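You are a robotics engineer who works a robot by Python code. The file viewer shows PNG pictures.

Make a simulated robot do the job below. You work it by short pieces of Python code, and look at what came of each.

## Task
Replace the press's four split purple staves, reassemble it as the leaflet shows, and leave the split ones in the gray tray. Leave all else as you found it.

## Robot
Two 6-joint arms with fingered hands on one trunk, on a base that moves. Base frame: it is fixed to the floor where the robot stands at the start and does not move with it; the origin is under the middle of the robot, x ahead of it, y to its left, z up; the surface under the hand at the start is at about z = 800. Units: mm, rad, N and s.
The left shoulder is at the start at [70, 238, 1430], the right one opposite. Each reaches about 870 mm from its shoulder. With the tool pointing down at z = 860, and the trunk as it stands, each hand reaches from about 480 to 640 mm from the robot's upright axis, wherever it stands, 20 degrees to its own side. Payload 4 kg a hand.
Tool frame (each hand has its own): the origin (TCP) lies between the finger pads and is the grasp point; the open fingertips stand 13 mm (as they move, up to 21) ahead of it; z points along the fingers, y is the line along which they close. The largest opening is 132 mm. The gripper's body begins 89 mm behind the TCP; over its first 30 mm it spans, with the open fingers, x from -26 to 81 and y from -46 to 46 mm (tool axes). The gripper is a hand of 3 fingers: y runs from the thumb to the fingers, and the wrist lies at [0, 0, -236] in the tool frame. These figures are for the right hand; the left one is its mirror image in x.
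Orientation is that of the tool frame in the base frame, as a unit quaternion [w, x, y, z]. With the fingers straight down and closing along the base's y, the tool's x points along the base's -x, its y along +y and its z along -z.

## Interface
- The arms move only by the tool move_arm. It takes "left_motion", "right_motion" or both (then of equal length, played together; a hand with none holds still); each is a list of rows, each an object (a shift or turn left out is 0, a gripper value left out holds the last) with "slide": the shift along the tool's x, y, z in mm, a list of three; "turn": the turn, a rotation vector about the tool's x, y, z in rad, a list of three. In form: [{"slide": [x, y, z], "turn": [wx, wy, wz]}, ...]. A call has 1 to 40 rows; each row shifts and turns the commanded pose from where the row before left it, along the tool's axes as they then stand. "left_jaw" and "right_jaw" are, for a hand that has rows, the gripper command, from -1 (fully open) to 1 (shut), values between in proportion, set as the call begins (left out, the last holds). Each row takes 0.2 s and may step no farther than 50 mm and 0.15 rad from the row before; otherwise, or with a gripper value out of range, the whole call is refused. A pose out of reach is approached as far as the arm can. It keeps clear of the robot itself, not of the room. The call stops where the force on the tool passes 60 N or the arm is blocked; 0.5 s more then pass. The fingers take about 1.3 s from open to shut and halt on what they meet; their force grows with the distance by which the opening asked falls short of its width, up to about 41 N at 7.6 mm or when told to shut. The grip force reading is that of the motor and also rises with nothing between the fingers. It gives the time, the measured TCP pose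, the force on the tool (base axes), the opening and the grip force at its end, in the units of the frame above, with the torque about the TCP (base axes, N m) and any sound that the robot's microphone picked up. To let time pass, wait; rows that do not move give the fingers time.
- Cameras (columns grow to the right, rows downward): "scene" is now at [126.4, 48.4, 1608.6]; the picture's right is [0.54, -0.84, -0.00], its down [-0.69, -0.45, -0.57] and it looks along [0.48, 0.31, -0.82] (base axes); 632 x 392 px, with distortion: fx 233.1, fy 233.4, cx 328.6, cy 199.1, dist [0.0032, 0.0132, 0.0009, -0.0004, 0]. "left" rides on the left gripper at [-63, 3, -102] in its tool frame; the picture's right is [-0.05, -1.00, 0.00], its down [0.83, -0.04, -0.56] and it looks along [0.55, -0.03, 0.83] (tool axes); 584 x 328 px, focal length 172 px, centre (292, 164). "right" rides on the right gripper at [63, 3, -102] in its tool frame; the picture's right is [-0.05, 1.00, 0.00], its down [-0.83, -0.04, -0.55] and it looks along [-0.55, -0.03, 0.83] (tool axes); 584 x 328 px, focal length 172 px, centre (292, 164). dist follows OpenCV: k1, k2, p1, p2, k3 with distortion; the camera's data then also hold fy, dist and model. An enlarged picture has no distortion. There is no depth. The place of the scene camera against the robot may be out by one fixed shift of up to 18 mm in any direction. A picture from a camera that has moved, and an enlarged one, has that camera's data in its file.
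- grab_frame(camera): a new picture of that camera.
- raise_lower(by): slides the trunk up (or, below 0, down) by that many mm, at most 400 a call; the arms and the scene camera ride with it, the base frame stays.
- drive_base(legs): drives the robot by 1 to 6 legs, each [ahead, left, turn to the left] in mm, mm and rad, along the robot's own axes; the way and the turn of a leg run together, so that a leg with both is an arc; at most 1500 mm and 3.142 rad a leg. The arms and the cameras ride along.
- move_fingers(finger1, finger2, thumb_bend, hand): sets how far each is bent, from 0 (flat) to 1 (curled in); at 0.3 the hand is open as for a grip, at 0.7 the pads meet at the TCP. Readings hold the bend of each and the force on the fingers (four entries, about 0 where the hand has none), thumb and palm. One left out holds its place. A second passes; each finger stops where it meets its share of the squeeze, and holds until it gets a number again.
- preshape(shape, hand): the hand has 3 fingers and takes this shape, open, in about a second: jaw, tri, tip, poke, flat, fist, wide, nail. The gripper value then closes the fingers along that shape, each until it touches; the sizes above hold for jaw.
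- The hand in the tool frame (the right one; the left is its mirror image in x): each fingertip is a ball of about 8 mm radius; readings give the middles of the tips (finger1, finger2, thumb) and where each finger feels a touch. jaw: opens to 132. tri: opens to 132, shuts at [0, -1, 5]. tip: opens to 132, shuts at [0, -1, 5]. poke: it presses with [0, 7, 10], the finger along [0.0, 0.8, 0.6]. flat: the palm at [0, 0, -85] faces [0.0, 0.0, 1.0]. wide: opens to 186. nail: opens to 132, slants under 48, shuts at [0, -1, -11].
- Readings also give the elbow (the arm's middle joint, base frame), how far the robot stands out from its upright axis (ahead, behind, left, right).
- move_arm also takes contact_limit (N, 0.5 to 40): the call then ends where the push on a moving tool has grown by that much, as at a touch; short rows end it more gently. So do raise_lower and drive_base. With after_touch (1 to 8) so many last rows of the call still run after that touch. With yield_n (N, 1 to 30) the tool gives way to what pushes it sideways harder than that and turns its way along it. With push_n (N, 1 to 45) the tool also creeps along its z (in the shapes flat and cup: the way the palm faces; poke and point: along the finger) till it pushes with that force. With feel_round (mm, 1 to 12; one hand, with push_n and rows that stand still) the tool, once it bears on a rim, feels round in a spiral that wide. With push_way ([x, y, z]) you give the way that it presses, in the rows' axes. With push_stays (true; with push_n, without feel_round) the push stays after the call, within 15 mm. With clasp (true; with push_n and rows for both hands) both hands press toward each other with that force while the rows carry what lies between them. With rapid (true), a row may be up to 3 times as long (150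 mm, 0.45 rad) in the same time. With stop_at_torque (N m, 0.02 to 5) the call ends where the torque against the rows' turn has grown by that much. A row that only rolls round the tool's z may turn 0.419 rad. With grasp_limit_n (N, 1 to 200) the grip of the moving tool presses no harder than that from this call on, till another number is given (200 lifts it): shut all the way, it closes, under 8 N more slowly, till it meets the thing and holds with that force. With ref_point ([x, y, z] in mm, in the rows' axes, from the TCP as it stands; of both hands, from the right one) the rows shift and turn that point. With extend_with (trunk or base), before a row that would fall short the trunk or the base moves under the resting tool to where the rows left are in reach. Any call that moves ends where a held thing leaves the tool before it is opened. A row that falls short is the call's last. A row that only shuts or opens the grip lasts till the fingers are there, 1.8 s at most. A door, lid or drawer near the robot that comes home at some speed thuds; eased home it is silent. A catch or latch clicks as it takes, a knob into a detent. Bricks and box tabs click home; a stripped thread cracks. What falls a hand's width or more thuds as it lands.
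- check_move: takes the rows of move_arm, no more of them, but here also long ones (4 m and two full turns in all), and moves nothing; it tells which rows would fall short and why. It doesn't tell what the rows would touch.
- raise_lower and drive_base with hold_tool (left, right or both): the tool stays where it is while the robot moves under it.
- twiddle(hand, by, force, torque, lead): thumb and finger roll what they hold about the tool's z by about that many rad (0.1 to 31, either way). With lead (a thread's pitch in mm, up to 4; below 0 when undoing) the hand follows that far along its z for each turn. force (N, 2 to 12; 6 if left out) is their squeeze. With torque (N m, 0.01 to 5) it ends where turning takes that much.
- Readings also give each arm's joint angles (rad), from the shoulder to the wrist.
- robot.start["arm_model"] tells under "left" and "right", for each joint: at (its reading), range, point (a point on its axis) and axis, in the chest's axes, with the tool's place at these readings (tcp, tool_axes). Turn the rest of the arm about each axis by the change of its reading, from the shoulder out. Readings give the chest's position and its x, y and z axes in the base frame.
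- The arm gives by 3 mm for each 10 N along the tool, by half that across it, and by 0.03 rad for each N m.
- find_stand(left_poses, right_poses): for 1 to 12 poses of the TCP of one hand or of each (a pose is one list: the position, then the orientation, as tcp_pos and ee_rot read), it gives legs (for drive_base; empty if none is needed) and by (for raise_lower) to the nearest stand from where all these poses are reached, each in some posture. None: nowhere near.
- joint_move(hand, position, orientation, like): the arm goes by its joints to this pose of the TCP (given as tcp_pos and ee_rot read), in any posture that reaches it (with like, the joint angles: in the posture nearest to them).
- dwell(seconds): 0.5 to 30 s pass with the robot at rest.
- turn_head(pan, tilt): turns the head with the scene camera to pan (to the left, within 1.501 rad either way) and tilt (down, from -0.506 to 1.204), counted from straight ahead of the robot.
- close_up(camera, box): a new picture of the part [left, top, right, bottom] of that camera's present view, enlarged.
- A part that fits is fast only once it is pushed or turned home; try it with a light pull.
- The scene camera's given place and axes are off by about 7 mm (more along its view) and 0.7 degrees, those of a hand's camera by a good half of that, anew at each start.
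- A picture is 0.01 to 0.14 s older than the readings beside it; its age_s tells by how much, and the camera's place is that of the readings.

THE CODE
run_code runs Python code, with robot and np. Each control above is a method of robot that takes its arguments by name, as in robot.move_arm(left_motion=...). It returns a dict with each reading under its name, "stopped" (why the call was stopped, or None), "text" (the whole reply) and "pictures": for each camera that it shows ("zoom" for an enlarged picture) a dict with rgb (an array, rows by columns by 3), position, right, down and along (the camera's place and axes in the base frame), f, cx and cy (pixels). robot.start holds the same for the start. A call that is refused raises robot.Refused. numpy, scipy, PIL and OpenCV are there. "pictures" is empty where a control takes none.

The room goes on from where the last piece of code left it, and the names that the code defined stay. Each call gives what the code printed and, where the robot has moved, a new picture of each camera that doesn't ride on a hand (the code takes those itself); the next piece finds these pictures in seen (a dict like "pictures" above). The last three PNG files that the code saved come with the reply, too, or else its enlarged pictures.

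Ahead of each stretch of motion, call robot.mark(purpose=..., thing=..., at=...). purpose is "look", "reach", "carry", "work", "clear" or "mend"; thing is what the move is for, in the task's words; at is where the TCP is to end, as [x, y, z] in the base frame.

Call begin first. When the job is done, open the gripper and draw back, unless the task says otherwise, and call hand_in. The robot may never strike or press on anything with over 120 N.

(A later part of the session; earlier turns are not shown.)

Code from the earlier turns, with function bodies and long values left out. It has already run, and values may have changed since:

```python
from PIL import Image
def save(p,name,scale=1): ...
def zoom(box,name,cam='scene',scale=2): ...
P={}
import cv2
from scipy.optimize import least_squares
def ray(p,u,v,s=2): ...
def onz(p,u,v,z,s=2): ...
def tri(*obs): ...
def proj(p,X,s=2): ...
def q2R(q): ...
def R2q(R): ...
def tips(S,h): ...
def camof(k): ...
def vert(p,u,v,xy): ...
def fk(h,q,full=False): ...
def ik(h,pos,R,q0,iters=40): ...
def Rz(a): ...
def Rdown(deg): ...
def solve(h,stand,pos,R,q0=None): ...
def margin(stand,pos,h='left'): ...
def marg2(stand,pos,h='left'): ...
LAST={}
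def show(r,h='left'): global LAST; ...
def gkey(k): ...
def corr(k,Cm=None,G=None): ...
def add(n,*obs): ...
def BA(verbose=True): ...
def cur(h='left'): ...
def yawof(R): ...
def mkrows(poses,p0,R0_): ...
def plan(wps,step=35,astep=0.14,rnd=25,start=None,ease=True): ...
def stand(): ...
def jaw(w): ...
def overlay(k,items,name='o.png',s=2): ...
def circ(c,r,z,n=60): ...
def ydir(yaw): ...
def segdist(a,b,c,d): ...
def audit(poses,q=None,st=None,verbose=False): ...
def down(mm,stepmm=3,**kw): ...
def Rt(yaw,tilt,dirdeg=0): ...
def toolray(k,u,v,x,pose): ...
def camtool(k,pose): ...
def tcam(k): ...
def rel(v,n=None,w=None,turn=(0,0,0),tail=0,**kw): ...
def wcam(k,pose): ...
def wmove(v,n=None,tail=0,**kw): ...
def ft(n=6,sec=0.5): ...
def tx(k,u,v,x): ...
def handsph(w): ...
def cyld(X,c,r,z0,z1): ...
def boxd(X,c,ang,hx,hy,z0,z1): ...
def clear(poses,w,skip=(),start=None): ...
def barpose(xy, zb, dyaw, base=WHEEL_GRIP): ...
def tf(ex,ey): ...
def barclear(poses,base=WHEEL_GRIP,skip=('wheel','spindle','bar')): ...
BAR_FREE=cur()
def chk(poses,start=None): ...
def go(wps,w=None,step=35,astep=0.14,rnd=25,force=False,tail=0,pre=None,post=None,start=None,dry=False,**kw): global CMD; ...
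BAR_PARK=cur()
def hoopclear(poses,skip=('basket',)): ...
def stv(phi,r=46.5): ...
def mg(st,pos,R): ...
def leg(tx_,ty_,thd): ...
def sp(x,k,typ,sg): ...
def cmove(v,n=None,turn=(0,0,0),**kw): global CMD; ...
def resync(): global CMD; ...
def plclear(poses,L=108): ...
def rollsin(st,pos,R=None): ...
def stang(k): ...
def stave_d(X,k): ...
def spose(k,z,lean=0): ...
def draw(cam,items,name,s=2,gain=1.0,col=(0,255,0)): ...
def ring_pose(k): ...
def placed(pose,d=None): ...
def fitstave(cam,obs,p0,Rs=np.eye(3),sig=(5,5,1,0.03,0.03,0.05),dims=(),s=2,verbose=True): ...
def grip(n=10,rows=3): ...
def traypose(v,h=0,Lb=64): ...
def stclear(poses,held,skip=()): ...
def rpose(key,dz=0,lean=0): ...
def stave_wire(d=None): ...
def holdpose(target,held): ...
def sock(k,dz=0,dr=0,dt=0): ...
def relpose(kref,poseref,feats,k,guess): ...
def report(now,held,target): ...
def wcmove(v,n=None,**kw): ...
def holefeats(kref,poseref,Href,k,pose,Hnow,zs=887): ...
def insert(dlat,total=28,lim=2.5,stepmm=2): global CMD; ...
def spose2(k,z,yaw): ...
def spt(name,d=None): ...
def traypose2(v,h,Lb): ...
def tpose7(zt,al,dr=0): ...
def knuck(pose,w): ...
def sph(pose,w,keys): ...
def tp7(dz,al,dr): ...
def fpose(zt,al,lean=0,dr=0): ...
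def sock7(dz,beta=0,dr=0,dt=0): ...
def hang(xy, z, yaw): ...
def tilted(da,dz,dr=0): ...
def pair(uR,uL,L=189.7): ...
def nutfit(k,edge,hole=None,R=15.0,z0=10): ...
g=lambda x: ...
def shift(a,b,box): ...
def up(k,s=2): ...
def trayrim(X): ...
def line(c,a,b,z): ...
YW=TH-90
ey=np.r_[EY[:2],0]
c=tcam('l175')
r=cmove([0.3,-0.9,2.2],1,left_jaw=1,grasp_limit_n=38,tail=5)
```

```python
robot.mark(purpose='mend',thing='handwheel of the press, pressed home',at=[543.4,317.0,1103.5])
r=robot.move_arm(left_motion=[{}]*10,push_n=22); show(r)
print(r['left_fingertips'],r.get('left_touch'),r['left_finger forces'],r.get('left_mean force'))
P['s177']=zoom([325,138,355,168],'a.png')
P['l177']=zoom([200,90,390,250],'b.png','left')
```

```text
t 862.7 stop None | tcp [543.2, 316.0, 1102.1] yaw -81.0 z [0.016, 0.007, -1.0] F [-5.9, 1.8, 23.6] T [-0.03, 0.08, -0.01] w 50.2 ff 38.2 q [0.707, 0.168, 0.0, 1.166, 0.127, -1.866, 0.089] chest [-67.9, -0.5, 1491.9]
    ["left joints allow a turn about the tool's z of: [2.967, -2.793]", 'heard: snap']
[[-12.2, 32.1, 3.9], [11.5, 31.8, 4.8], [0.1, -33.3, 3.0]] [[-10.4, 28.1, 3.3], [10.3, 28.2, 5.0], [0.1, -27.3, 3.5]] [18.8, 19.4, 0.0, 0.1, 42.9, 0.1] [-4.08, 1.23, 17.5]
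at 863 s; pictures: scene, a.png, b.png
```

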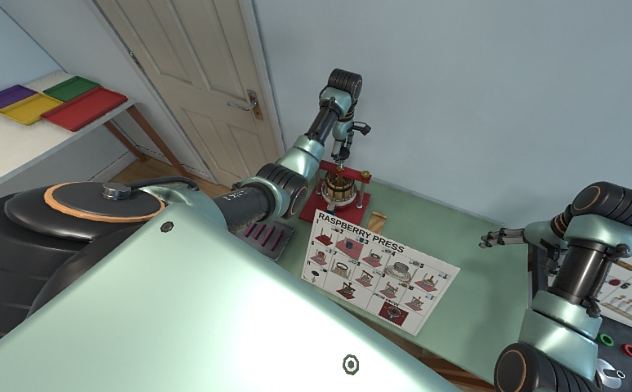

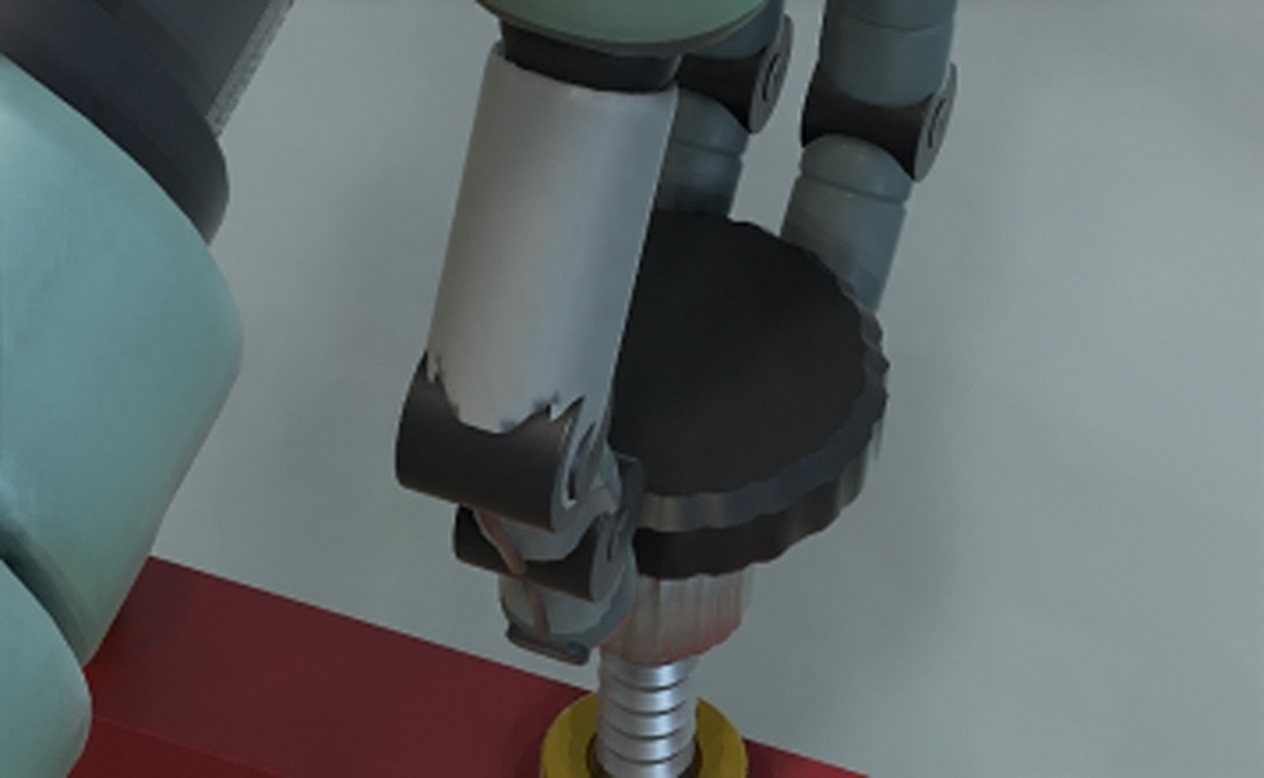

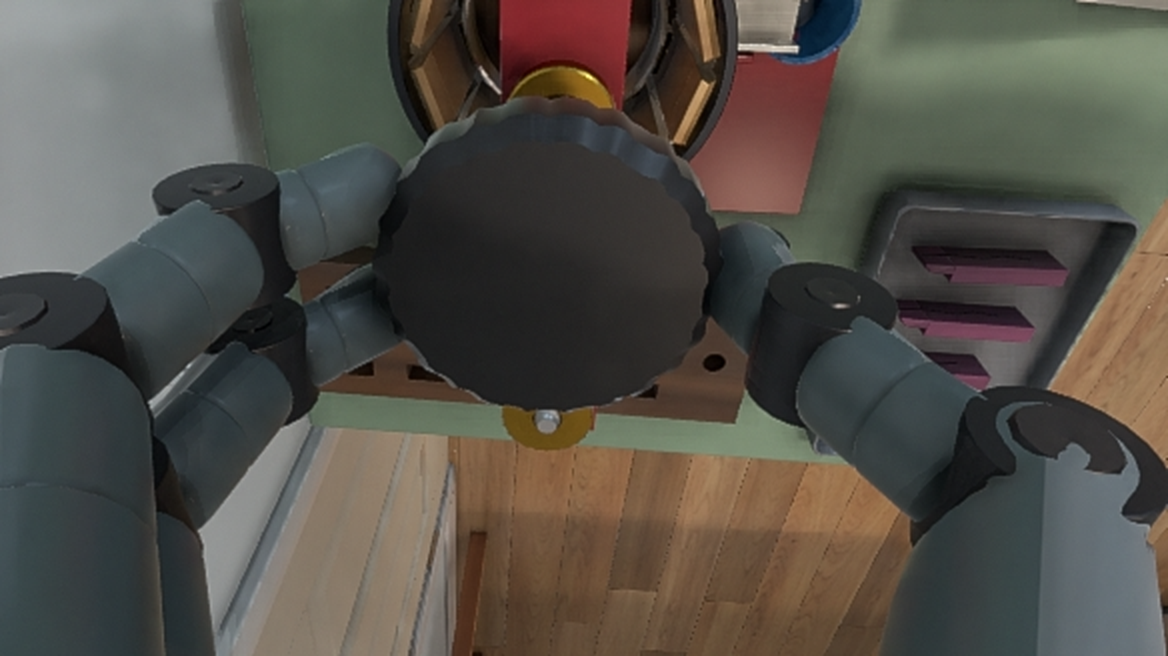

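```python
robot.mark(purpose='work',thing='handwheel of the press, light pull',at=[543.4,316.5,1105.0])
r=robot.dwell(seconds=0.5); show(r); print(r.get('left_mean force'))
fz=r['left_mean force'][2]
if fz>3:
    d=min(7.0,0.3*fz)
    r=robot.move_arm(left_motion=[{'slide':[0,0,-d/3]}]*3+[{}]*3); show(r); print(r.get('left_mean force'))
```

```text
t 863.2 stop None | tcp [543.1, 316.0, 1102.1] yaw -81.0 z [0.016, 0.007, -1.0] F [-4.2, 1.9, 22.3] T [-0.03, 0.08, 0.03] w 50.2 ff 37.4 q [0.709, 0.168, 0.0, 1.164, 0.127, -1.864, 0.087] chest [-68.1, -0.6, 1491.9]
[-5.36, 1.9, 22.64]
t 864.5 stop None | tcp [543.4, 316.0, 1102.6] yaw -80.9 z [0.008, 0.006, -1.0] F [-3.6, 1.1, 11.1] T [-0.02, 0.03, 0.01] w 50.3 ff 38.1 q [0.705, 0.168, 0.0, 1.175, 0.129, -1.874, 0.089] chest [-65.1, -0.1, 1491.9]
    ["left joints allow a turn about the tool's z of: [2.967, -2.793]"]
[-3.51, 1.39, 11.48]
at 865 s; pictures: scene
```

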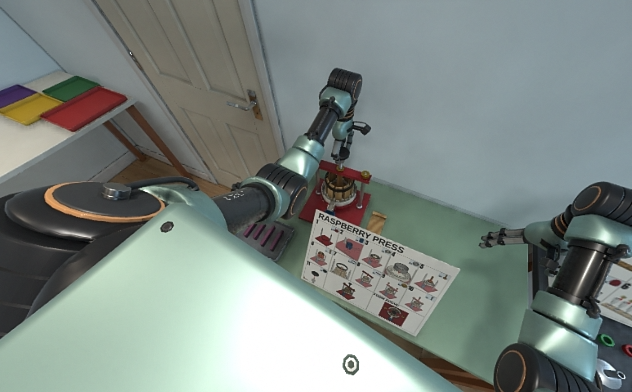

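```python
r=robot.move_arm(left_motion=[{'slide':[0,0,-9/5]}]*5+[{}]*3); show(r); print(r.get('left_mean force'))
P['s178']=zoom([325,138,355,168],'a.png')
```

```text
t 866.2 stop None | tcp [541.8, 316.9, 1103.4] yaw -80.9 z [0.004, 0.002, -1.0] F [-2.6, 0.1, 0.0] T [-0.01, -0.03, 0.02] w 50.2 ff 38.0 q [0.7, 0.168, 0.0, 1.192, 0.133, -1.888, 0.091] chest [-62.0, 1.1, 1492.1]
    ["left joints allow a turn about the tool's z of: [2.967, -2.793]"]
[-2.41, 0.01, -0.35]
at 866 s; pictures: scene, a.png
```

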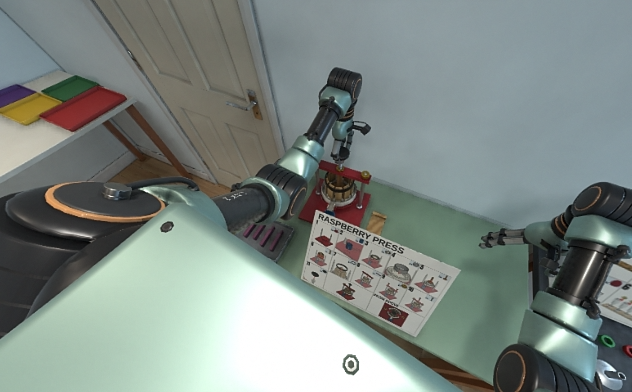

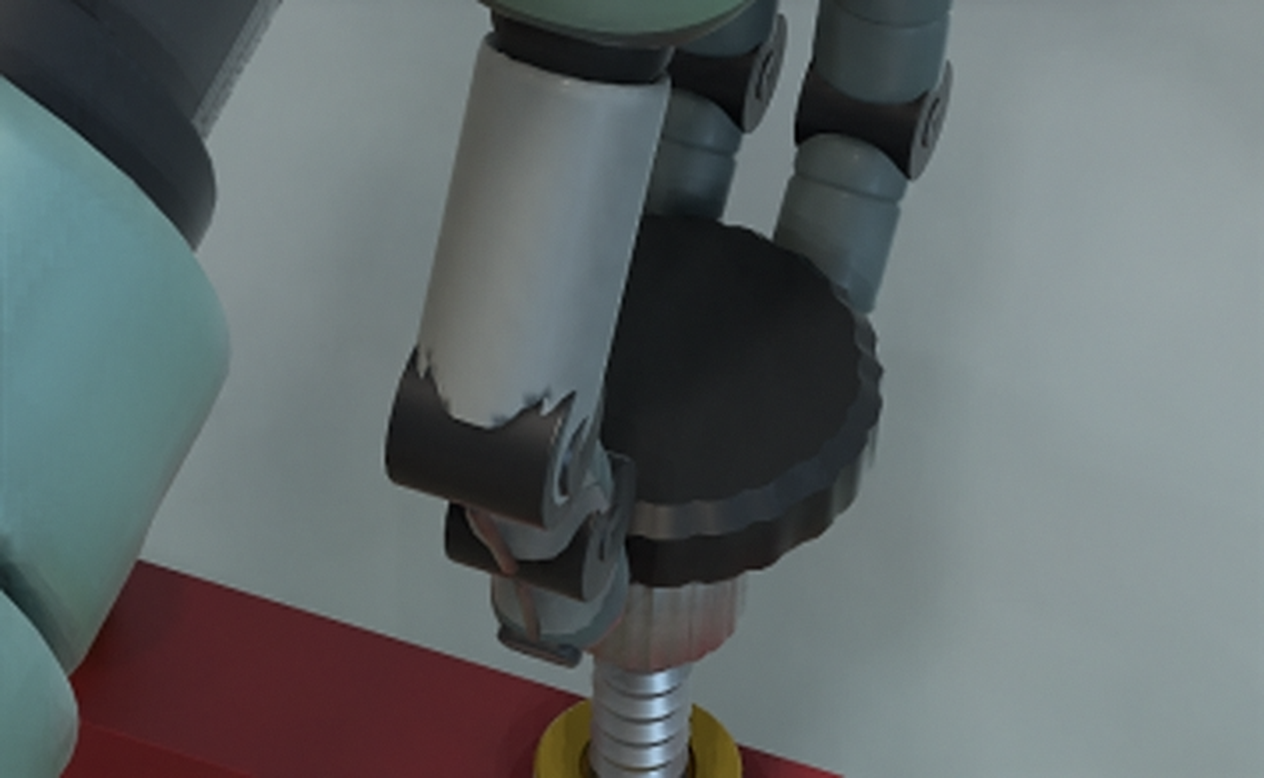

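```python
r=robot.move_arm(left_motion=[{'slide':[0,0.5,-2.0]}]*2+[{}]*3); show(r); print(r.get('left_mean force'))
P['s179']=zoom([325,138,355,168],'a.png')
A=cv2.cvtColor(np.asarray(P['s178']['rgb']),cv2.COLOR_RGB2GRAY).astype(np.float32); B=cv2.cvtColor(np.asarray(P['s179']['rgb']),cv2.COLOR_RGB2GRAY).astype(np.float32)
print('wheel',shift(A,B,(330,220,450,300)),'spindle',shift(A,B,(260,325,380,388)))
```

```text
t 867.3 stop None | tcp [543.5, 316.7, 1109.8] yaw -80.9 z [0.004, 0.005, -1.0] F [-3.0, -0.3, -1.0] T [-0.03, 0.07, -0.01] w 50.0 ff 38.5 q [0.712, 0.168, 0.0, 1.19, 0.131, -1.901, 0.091] chest [-62.6, 1.3, 1491.8]
    ["left joints allow a turn about the tool's z of: [2.967, -2.793]", 'heard: pop']
[-3.16, 0.16, -0.6]
wheel ([3.990000009536743, -19.709999084472656], 0.971) spindle ([0.07000000029802322, -0.3499999940395355], 0.949)
at 867 s; pictures: scene, a.png
```

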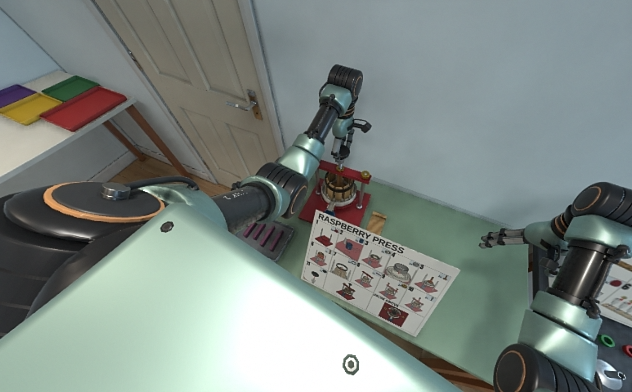

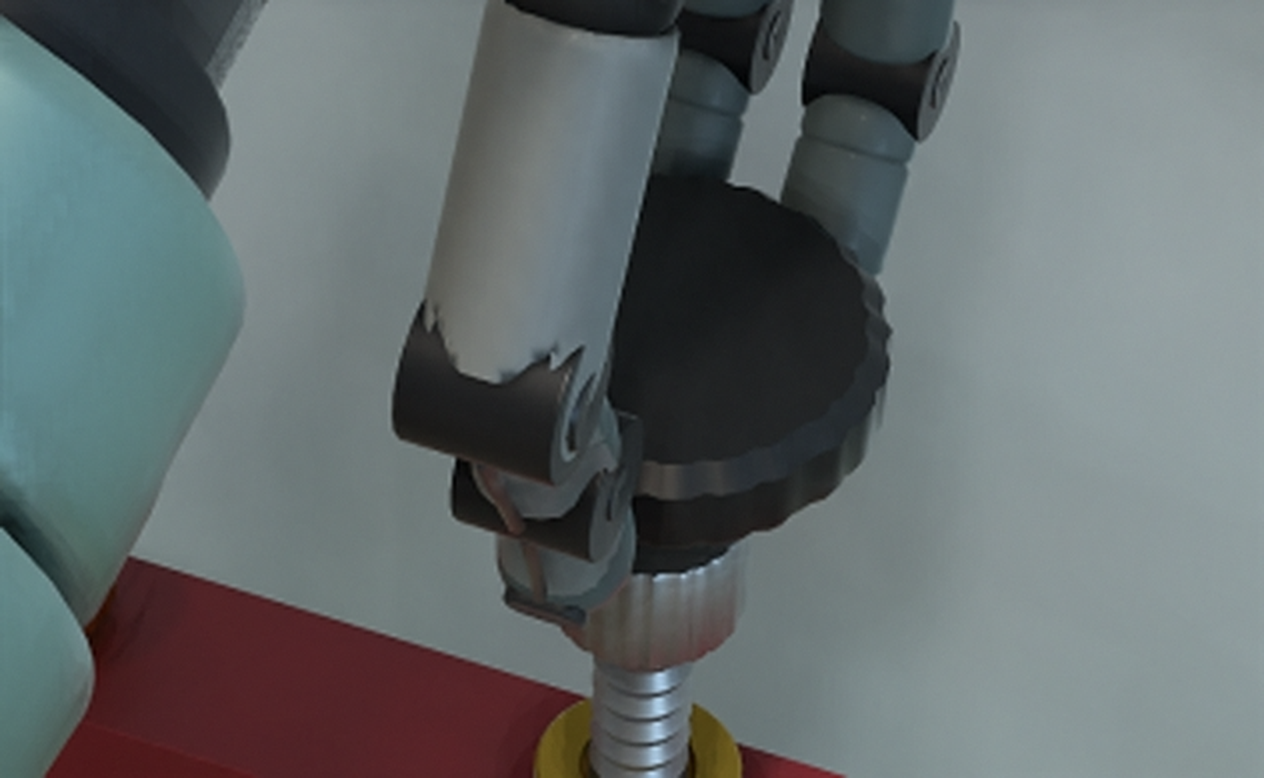

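```python
print('bar park',BAR_PARK[0],'bar free',BAR_FREE[0])
robot.mark(purpose='mend',thing='handwheel of the press, pressed home',at=[542.6,316.6,1102.5])
p,R=cur()
rows=[{'slide':[float(x) for x in R.T@np.array([-1.3,0,-0.5])]}]+[{'slide':[float(x) for x in R.T@np.array([-0.08,0,-1.6])]}]*18
r=robot.move_arm(left_motion=rows,contact_limit=26); show(r)
r=robot.dwell(seconds=0.5); print(r['left_tcp_pos'],r.get('left_mean force'),r.get('heard')); LAST=r
P['s180']=zoom([325,138,355,168],'a.png')
G=lambda k: cv2.cvtColor(np.asarray(P[k]['rgb']),cv2.COLOR_RGB2GRAY).astype(np.float32)
print('wheel',shift(G('s178'),G('s180'),(330,220,450,300)),'spindle',shift(G('s178'),G('s180'),(260,325,380,388)))
```

```text
bar park [511.8 128.1 916.9] bar free [ 541.6  317.2 1143.6]
t 871.1 stop stopped in row 16 (left hand): the force on the tool changed by as much as was asked; the commanded pose now lies on the row's line, as far along as the tool got | tcp [542.5, 316.8, 1103.3] yaw -80.9 z [0.015, 0.008, -1.0] F [-4.7, 0.0, 5.2] T [-0.01, 0.04, -0.03] w 50.4 ff 37.9 q [0.7, 0.168, 0.0, 1.185, 0.129, -1.874, 0.091] chest [-64.2, -0.7, 1491.3]
    ["left joints allow a turn about the tool's z of: [2.967, -2.793]", 'heard: snap', "stopped in row 16 (left hand): the force on the tool changed by as much as was asked; the commanded pose now lies on the row's line, as far along as the tool got"]
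[542.5, 316.8, 1103.3] [-4.92, -0.55, 5.92] None
wheel ([0.7099999785423279, -2.259999990463257], 0.999) spindle ([0.7099999785423279, -1.7799999713897705], 0.995)
at 872 s; pictures: scene, a.png
```

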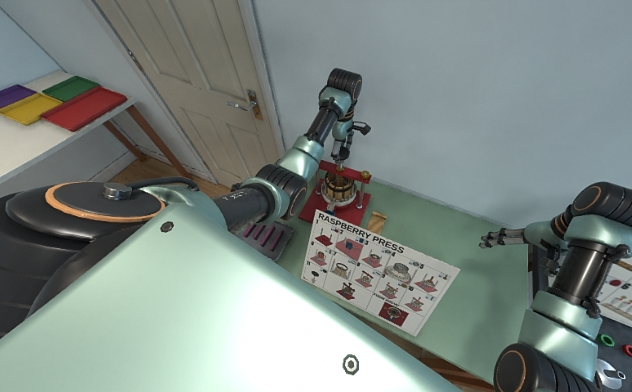

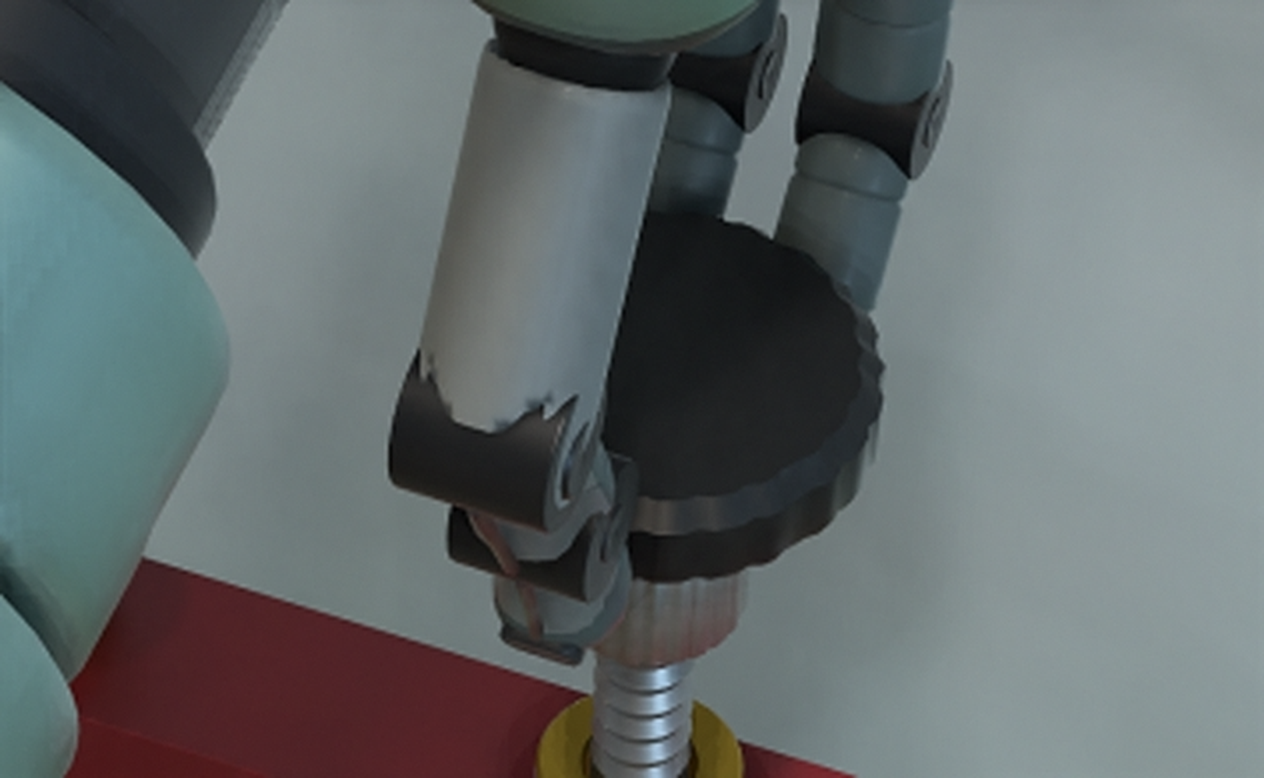

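```python
robot.mark(purpose='work',thing='handwheel of the press, light pull',at=[542.3,316.8,1104.0])
def ease(d,tilt=0.0):
    p,R=cur()
    r=robot.move_arm(left_motion=[{'slide':[float(x) for x in R.T@np.array(d)/2],'turn':[float(x) for x in R.T@np.array([0,tilt,0])/2]}]*2+[{}]*4); show(r); print('mean',r.get('left_mean force')); return r
r=ease([-2.0,0,2.5],0.006)
```

```text
t 872.9 stop None | tcp [542.3, 316.9, 1103.4] yaw -81.1 z [0.012, 0.008, -1.0] F [-0.9, -1.7, 2.5] T [0.01, -0.02, 0.01] w 50.3 ff 38.6 q [0.695, 0.169, 0.0, 1.197, 0.131, -1.881, 0.091] chest [-62.5, -0.8, 1491.9]
    ["left joints allow a turn about the tool's z of: [2.967, -2.793]"]
mean [-1.34, -0.94, 2.07]
at 873 s; pictures: scene
```

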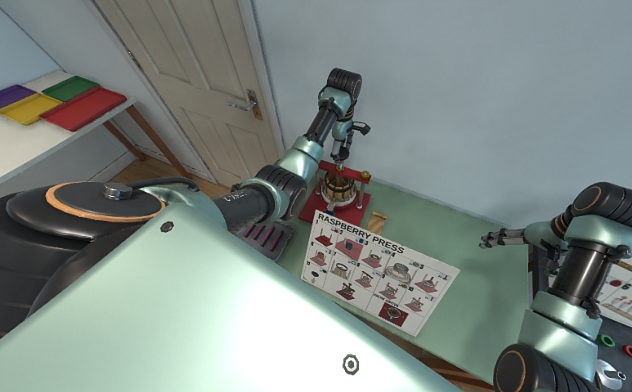

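```python
r=ease([-0.5,-0.4,2.3],0.002)
P['s181']=zoom([325,138,355,168],'a.png')
print('wheel',shift(G('s178'),G('s181'),(330,220,450,300)),'spindle',shift(G('s178'),G('s181'),(260,325,380,388)))
```

```text
t 874.2 stop None | tcp [542.2, 316.9, 1103.8] yaw -81.1 z [0.014, 0.007, -1.0] F [-0.1, -2.7, -4.3] T [0.02, -0.06, 0.02] w 49.8 ff 37.9 q [0.691, 0.169, 0.0, 1.206, 0.133, -1.887, 0.093] chest [-62.5, 0.6, 1491.3]
    ["left joints allow a turn about the tool's z of: [2.967, -2.793]"]
mean [-0.17, -1.76, -3.65]
wheel ([-3.049999952316284, 0.03999999910593033], 1.0) spindle ([-2.309999942779541, -0.0], 0.995)
at 874 s; pictures: scene, a.png
```

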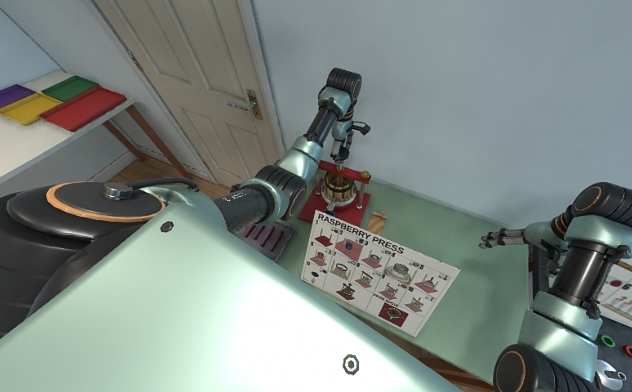

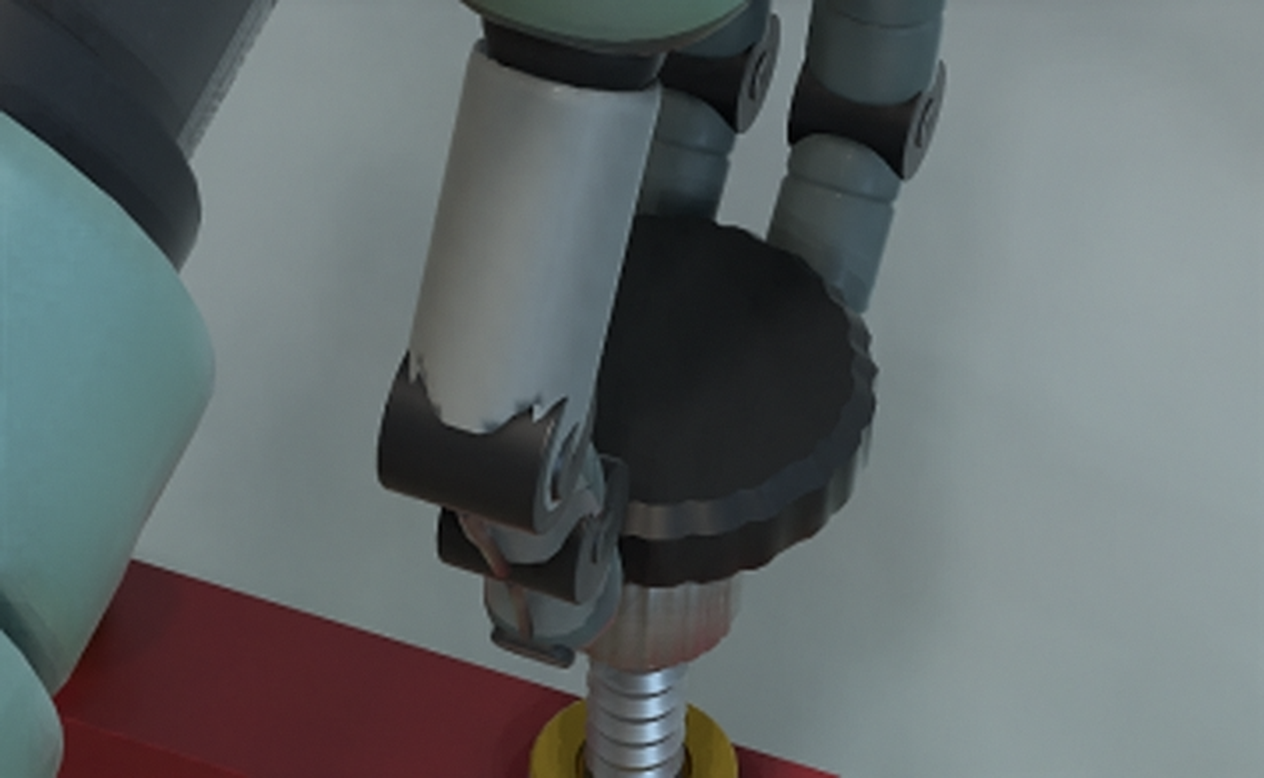

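```python
p,R=cur(); CMD=(p,R)
END=np.array([455.,520.,1090.])
pre=[(p+[0,0,-2.0],R),(p+[0,0,-2.0],R),(p+[0,0,-2.0],R),(p+[0,0,-1.0],R)]
wps=[(p+ey*70+[0,0,10],Rdown(YW)),(END,Rdown(-70))]
poses=go(wps,pre=pre,start=CMD,dry=True,step=35)
clear(poses[3:],[90],start=poses[2])
robot.mark(purpose='clear',thing='handwheel of the press',at=[float(x) for x in END])
r=robot.move_arm(left_motion=[{'slide':[float(x) for x in R.T@np.array([0,-0.3,-2.0])]},{}]); show(r); print(r.get('left_mean force'))
CMD=cur(); p,R=CMD
r=go(wps,w=132,pre=[CMD]*3,start=CMD,step=35,grasp_limit_n=200)
P['s182']=zoom([305,140,335,170],'a.png')
P['s183']=zoom([305,145,385,205],'b.png')
P['s184']=zoom([235,200,305,270],'c.png')
```

```text
audit: n 12 err 0.0000 roll min 0.17 elbow min 1.17 pitch min -1.88 q6 0.03..0.13 leaflet 210
clear: {'wheel': (14.8, 1), 'spindle': (29.0, 1)}
t 874.7 stop None | tcp [542.2, 316.9, 1103.7] yaw -81.0 z [0.014, 0.007, -1.0] F [-0.1, -1.9, -1.5] T [0.0, -0.02, -0.02] w 49.8 ff 38.0 q [0.693, 0.169, 0.0, 1.203, 0.133, -1.883, 0.091] chest [-62.7, -0.7, 1491.3]
    ["left joints allow a turn about the tool's z of: [2.967, -2.793]"]
None
audit: n 11 err 0.0000 roll min 0.17 elbow min 1.17 pitch min -1.88 q6 0.03..0.12 leaflet 211
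t 879.0 stop None | tcp [455.5, 521.8, 1089.7] yaw -70.2 z [-0.011, -0.005, -1.0] F [-0.3, 0.0, -0.3] T [-0.02, 0.01, 0.01] w 131.4 ff 0.1 q [0.503, 0.667, 0.0, 1.213, 0.588, -1.791, 0.124] chest [-62.9, 1.7, 1491.3]
    ["left joints allow a turn about the tool's z of: [3.142, -2.793]"]
at 879 s; pictures: scene, a.png, b.png, c.png
```

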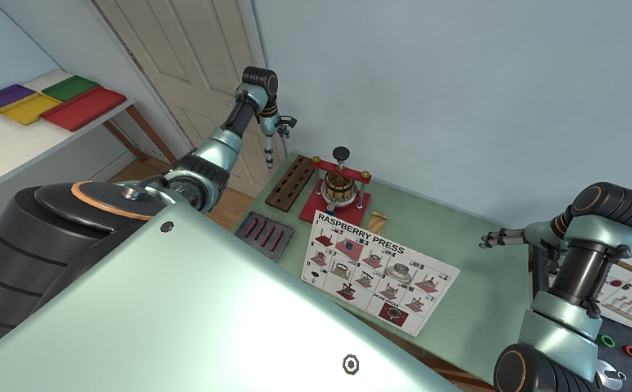

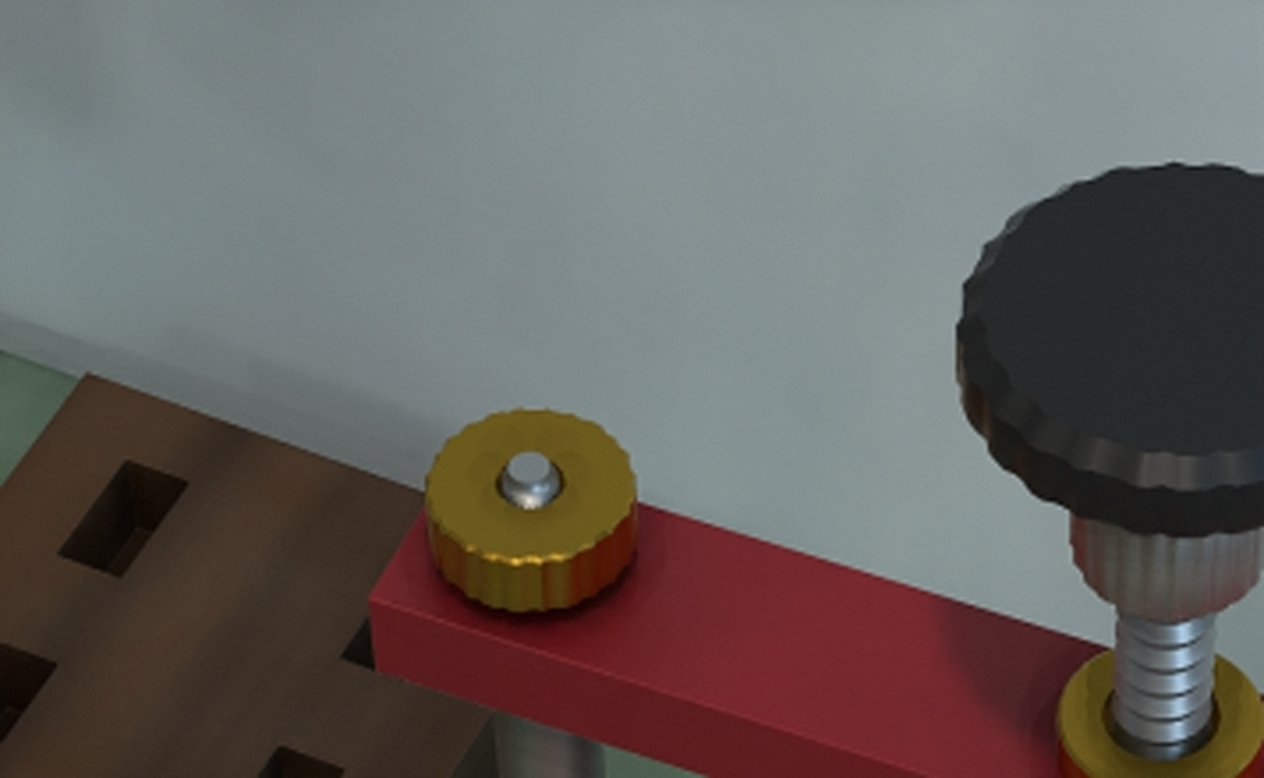

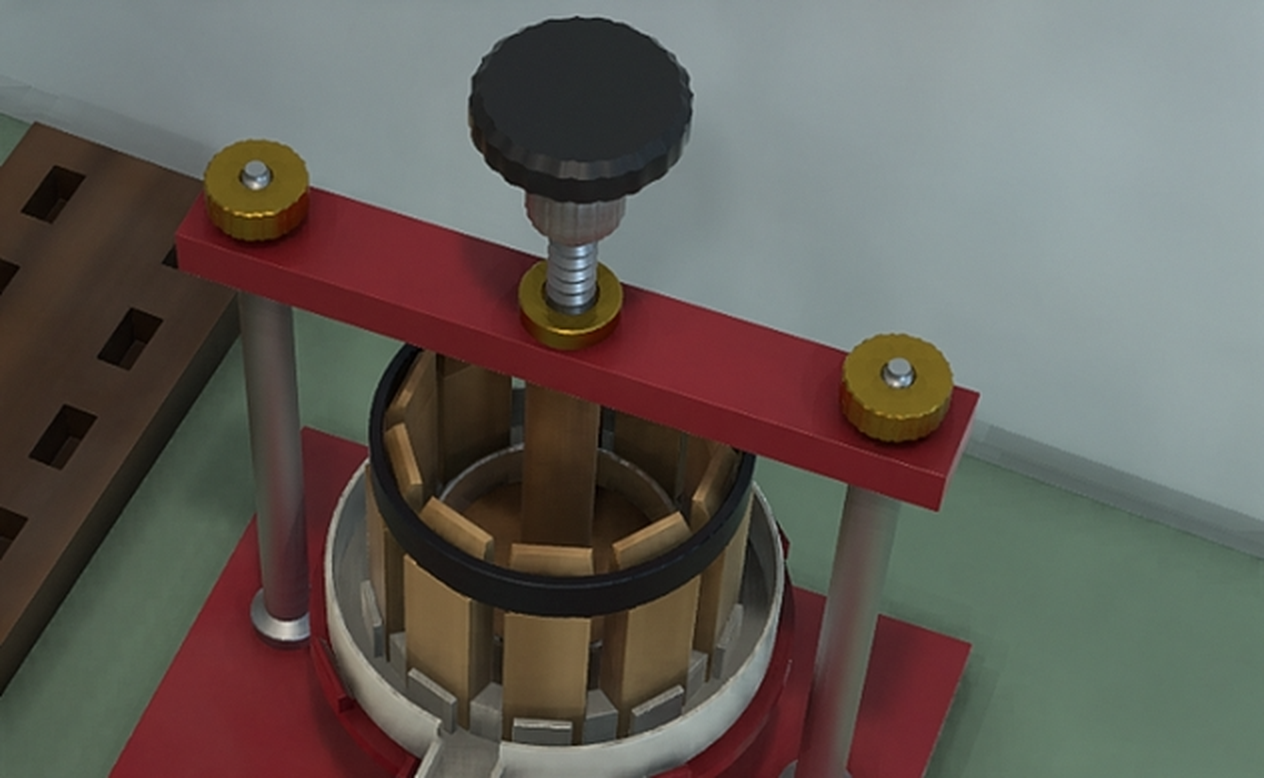

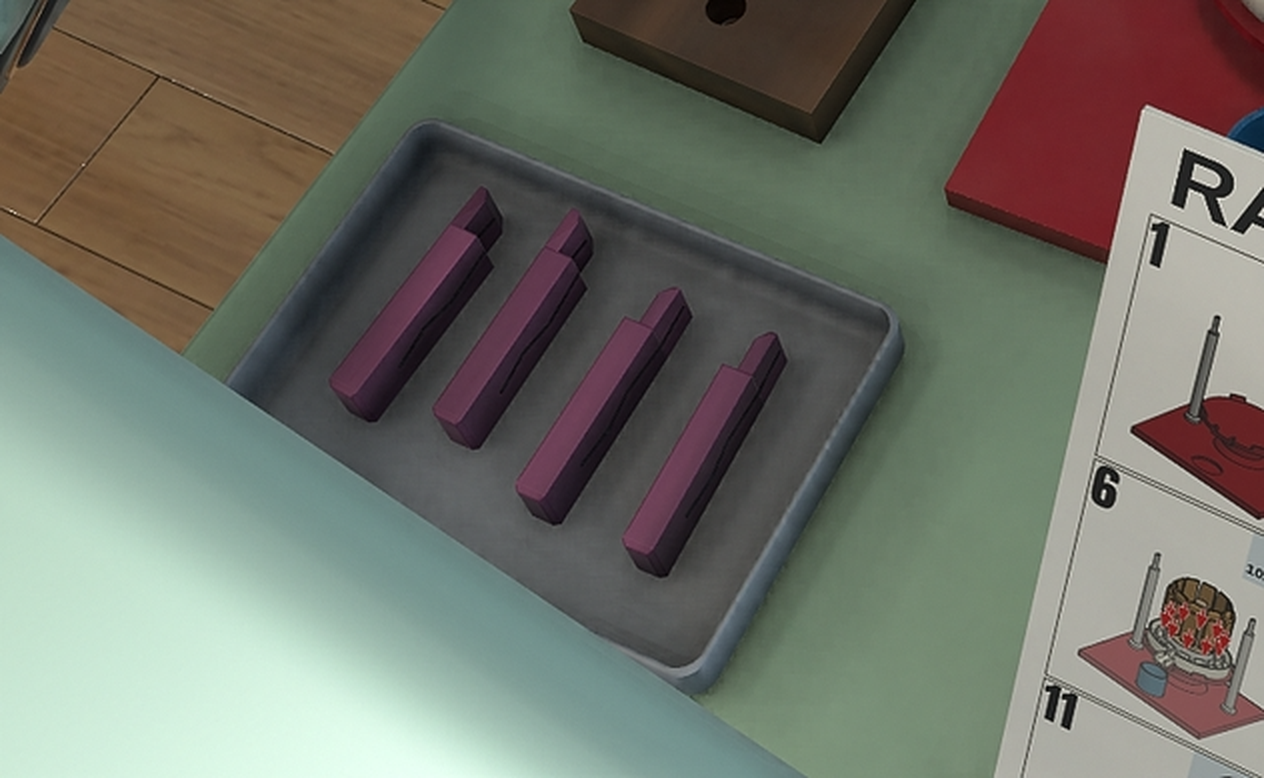

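```python
print('vs seated wheel: wheel edge',shift(G('s143'),G('s182'),(470,190,620,275)),'wheel top',shift(G('s143'),G('s182'),(480,70,620,140)),'spindle',shift(G('s143'),G('s182'),(525,290,630,385)))
for nm,b in [('wheel',(225,0,355,100)),('bushing',(255,110,320,180)),('hoop front',(200,250,350,330)),('hoop left',(175,170,225,260)),('pan',(150,290,230,380)),('post foot',(120,290,165,330)),('rack',(0,60,85,250))]:
    print(nm,shift(G('s140'),G('s183'),b))
r=robot.grab_frame(camera='scene'); P['s185']=r['pictures']['scene']
Image.fromarray(np.vstack([np.array(Image.fromarray(robot.start['pictures']['scene']['rgb']).resize((948,588),Image.LANCZOS)),np.array(Image.fromarray(P['s185']['rgb']).resize((948,588),Image.LANCZOS))])).save('a.png')
P['s186']=zoom([255,135,395,240],'b.png')
P['l186']=zoom([150,0,430,160],'c.png','left')
for k in ('s1','s2','s3','s4','s5','s6'): print(k,np.round(P[k]['position']),P[k]['rgb'].shape,round(P[k]['f']))
```

```text
vs seated wheel: wheel edge ([0.46000000834465027, 2.130000114440918], 0.994) wheel top ([0.8600000143051147, 1.559999942779541], 0.995) spindle ([0.28999999165534973, 1.600000023841858], 0.993)
wheel ([0.03999999910593033, 1.059999942779541], 0.998)
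bushing ([-0.03999999910593033, 0.949999988079071], 0.997)
hoop front ([0.3100000023841858, -0.12999999523162842], 0.988)
hoop left ([0.3400000035762787, 0.07000000029802322], 0.991)
pan ([-0.6600000262260437, -0.5], 0.805)
post foot ([-1.7200000286102295, -0.07000000029802322], 0.912)
rack ([-3.9100000858306885, 2.700000047683716], 0.077)
s1 [ 126.   48. 1609.] (389, 632, 3) 1816
s2 [ 126.   48. 1609.] (389, 632, 3) 1819
s3 [ 126.   48. 1609.] (389, 632, 3) 650
s4 [ 126.   48. 1609.] (389, 632, 3) 572
s5 [ 126.   48. 1609.] (389, 632, 3) 1136
s6 [ 127.   48. 1672.] (389, 632, 3) 1009
at 879 s; pictures: a.png, b.png, c.png
```

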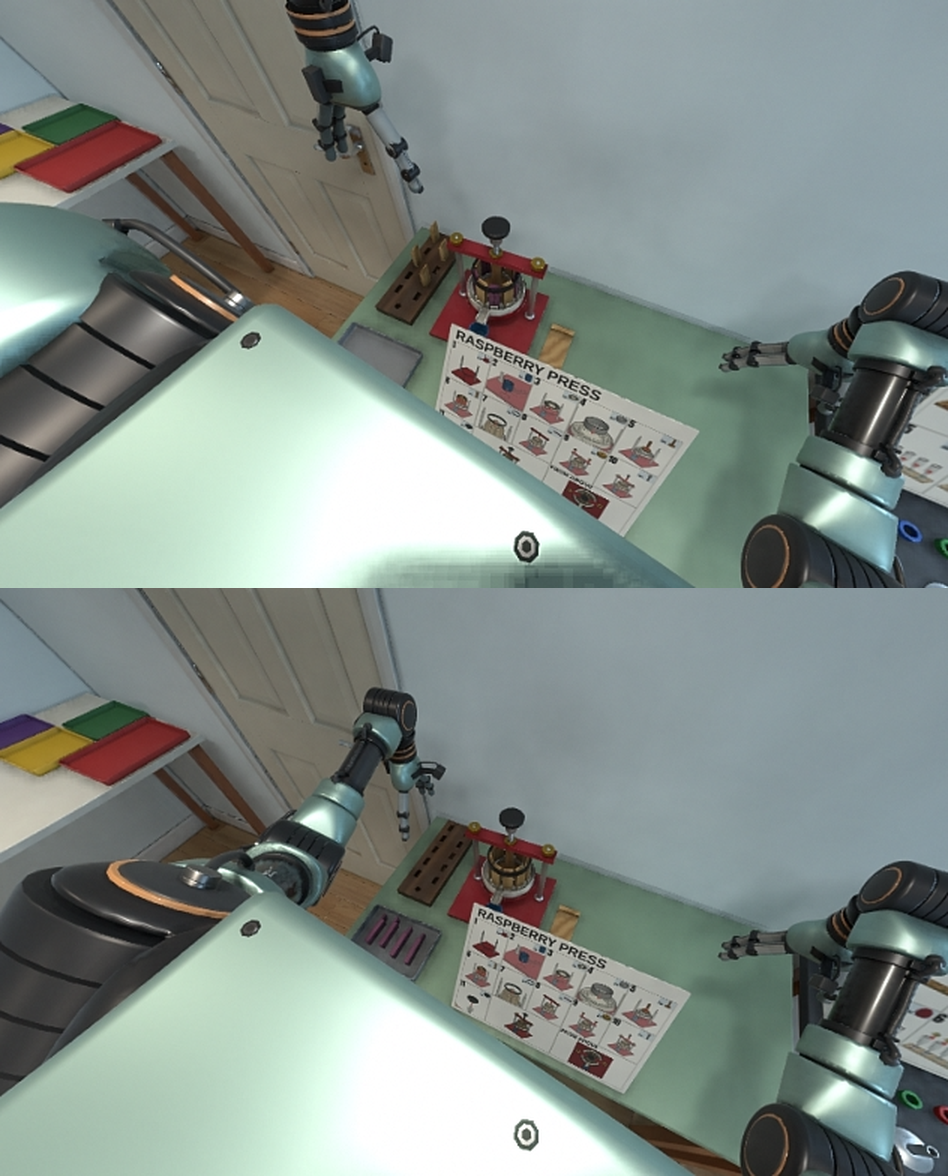

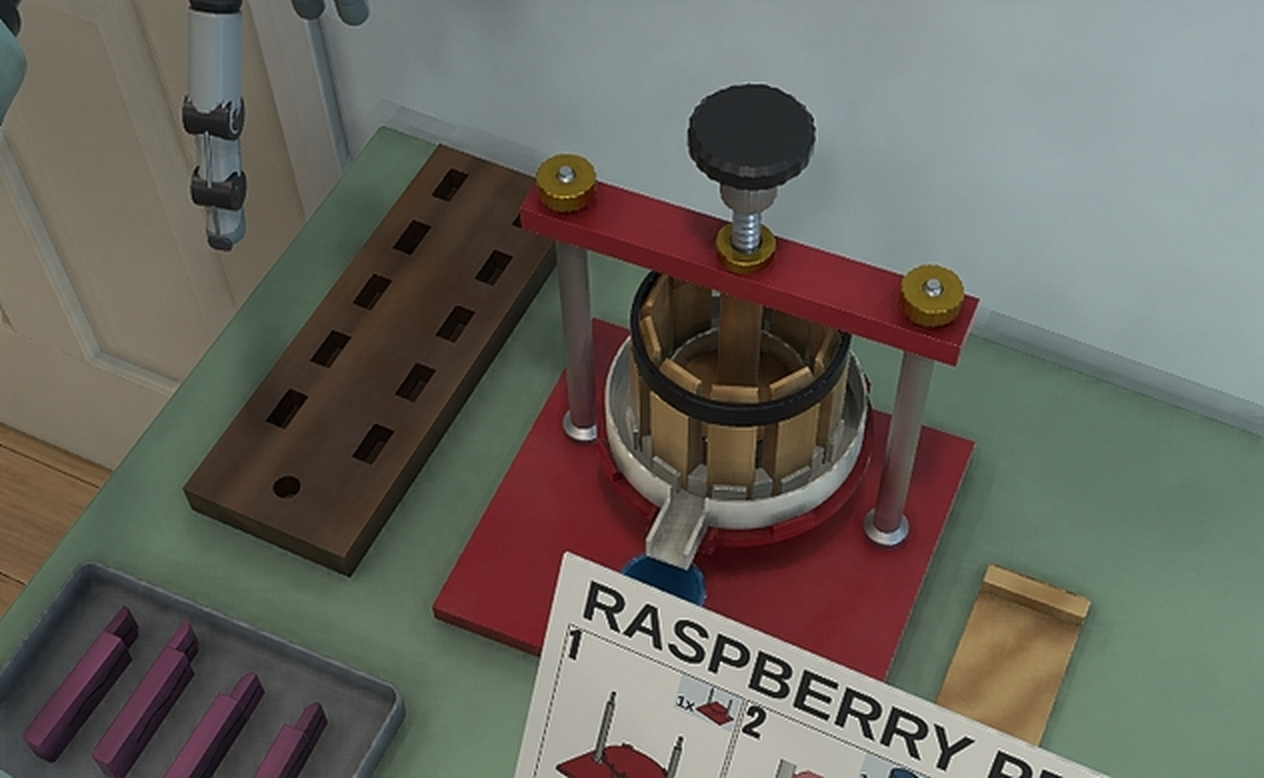

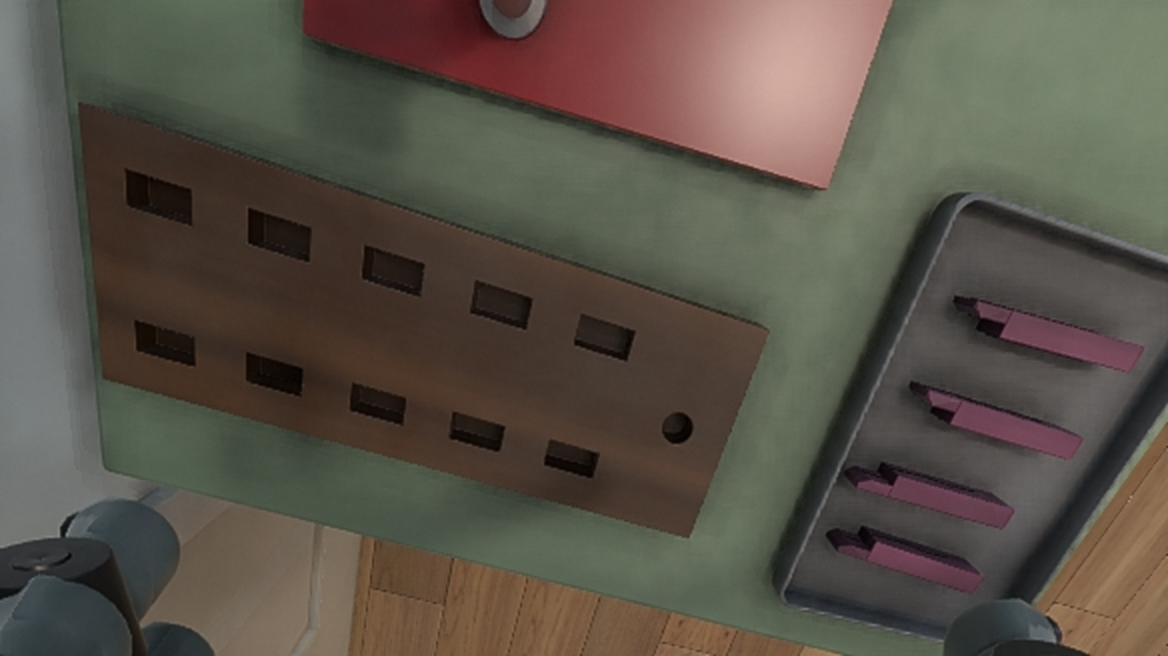

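```python
Image.fromarray(up('s1')).save('a.png'); Image.fromarray(up('s2')).save('b.png')
P['s187']=zoom([300,143,385,218],'c.png')
```

```text
at 879 s; pictures: a.png, b.png, c.png
```

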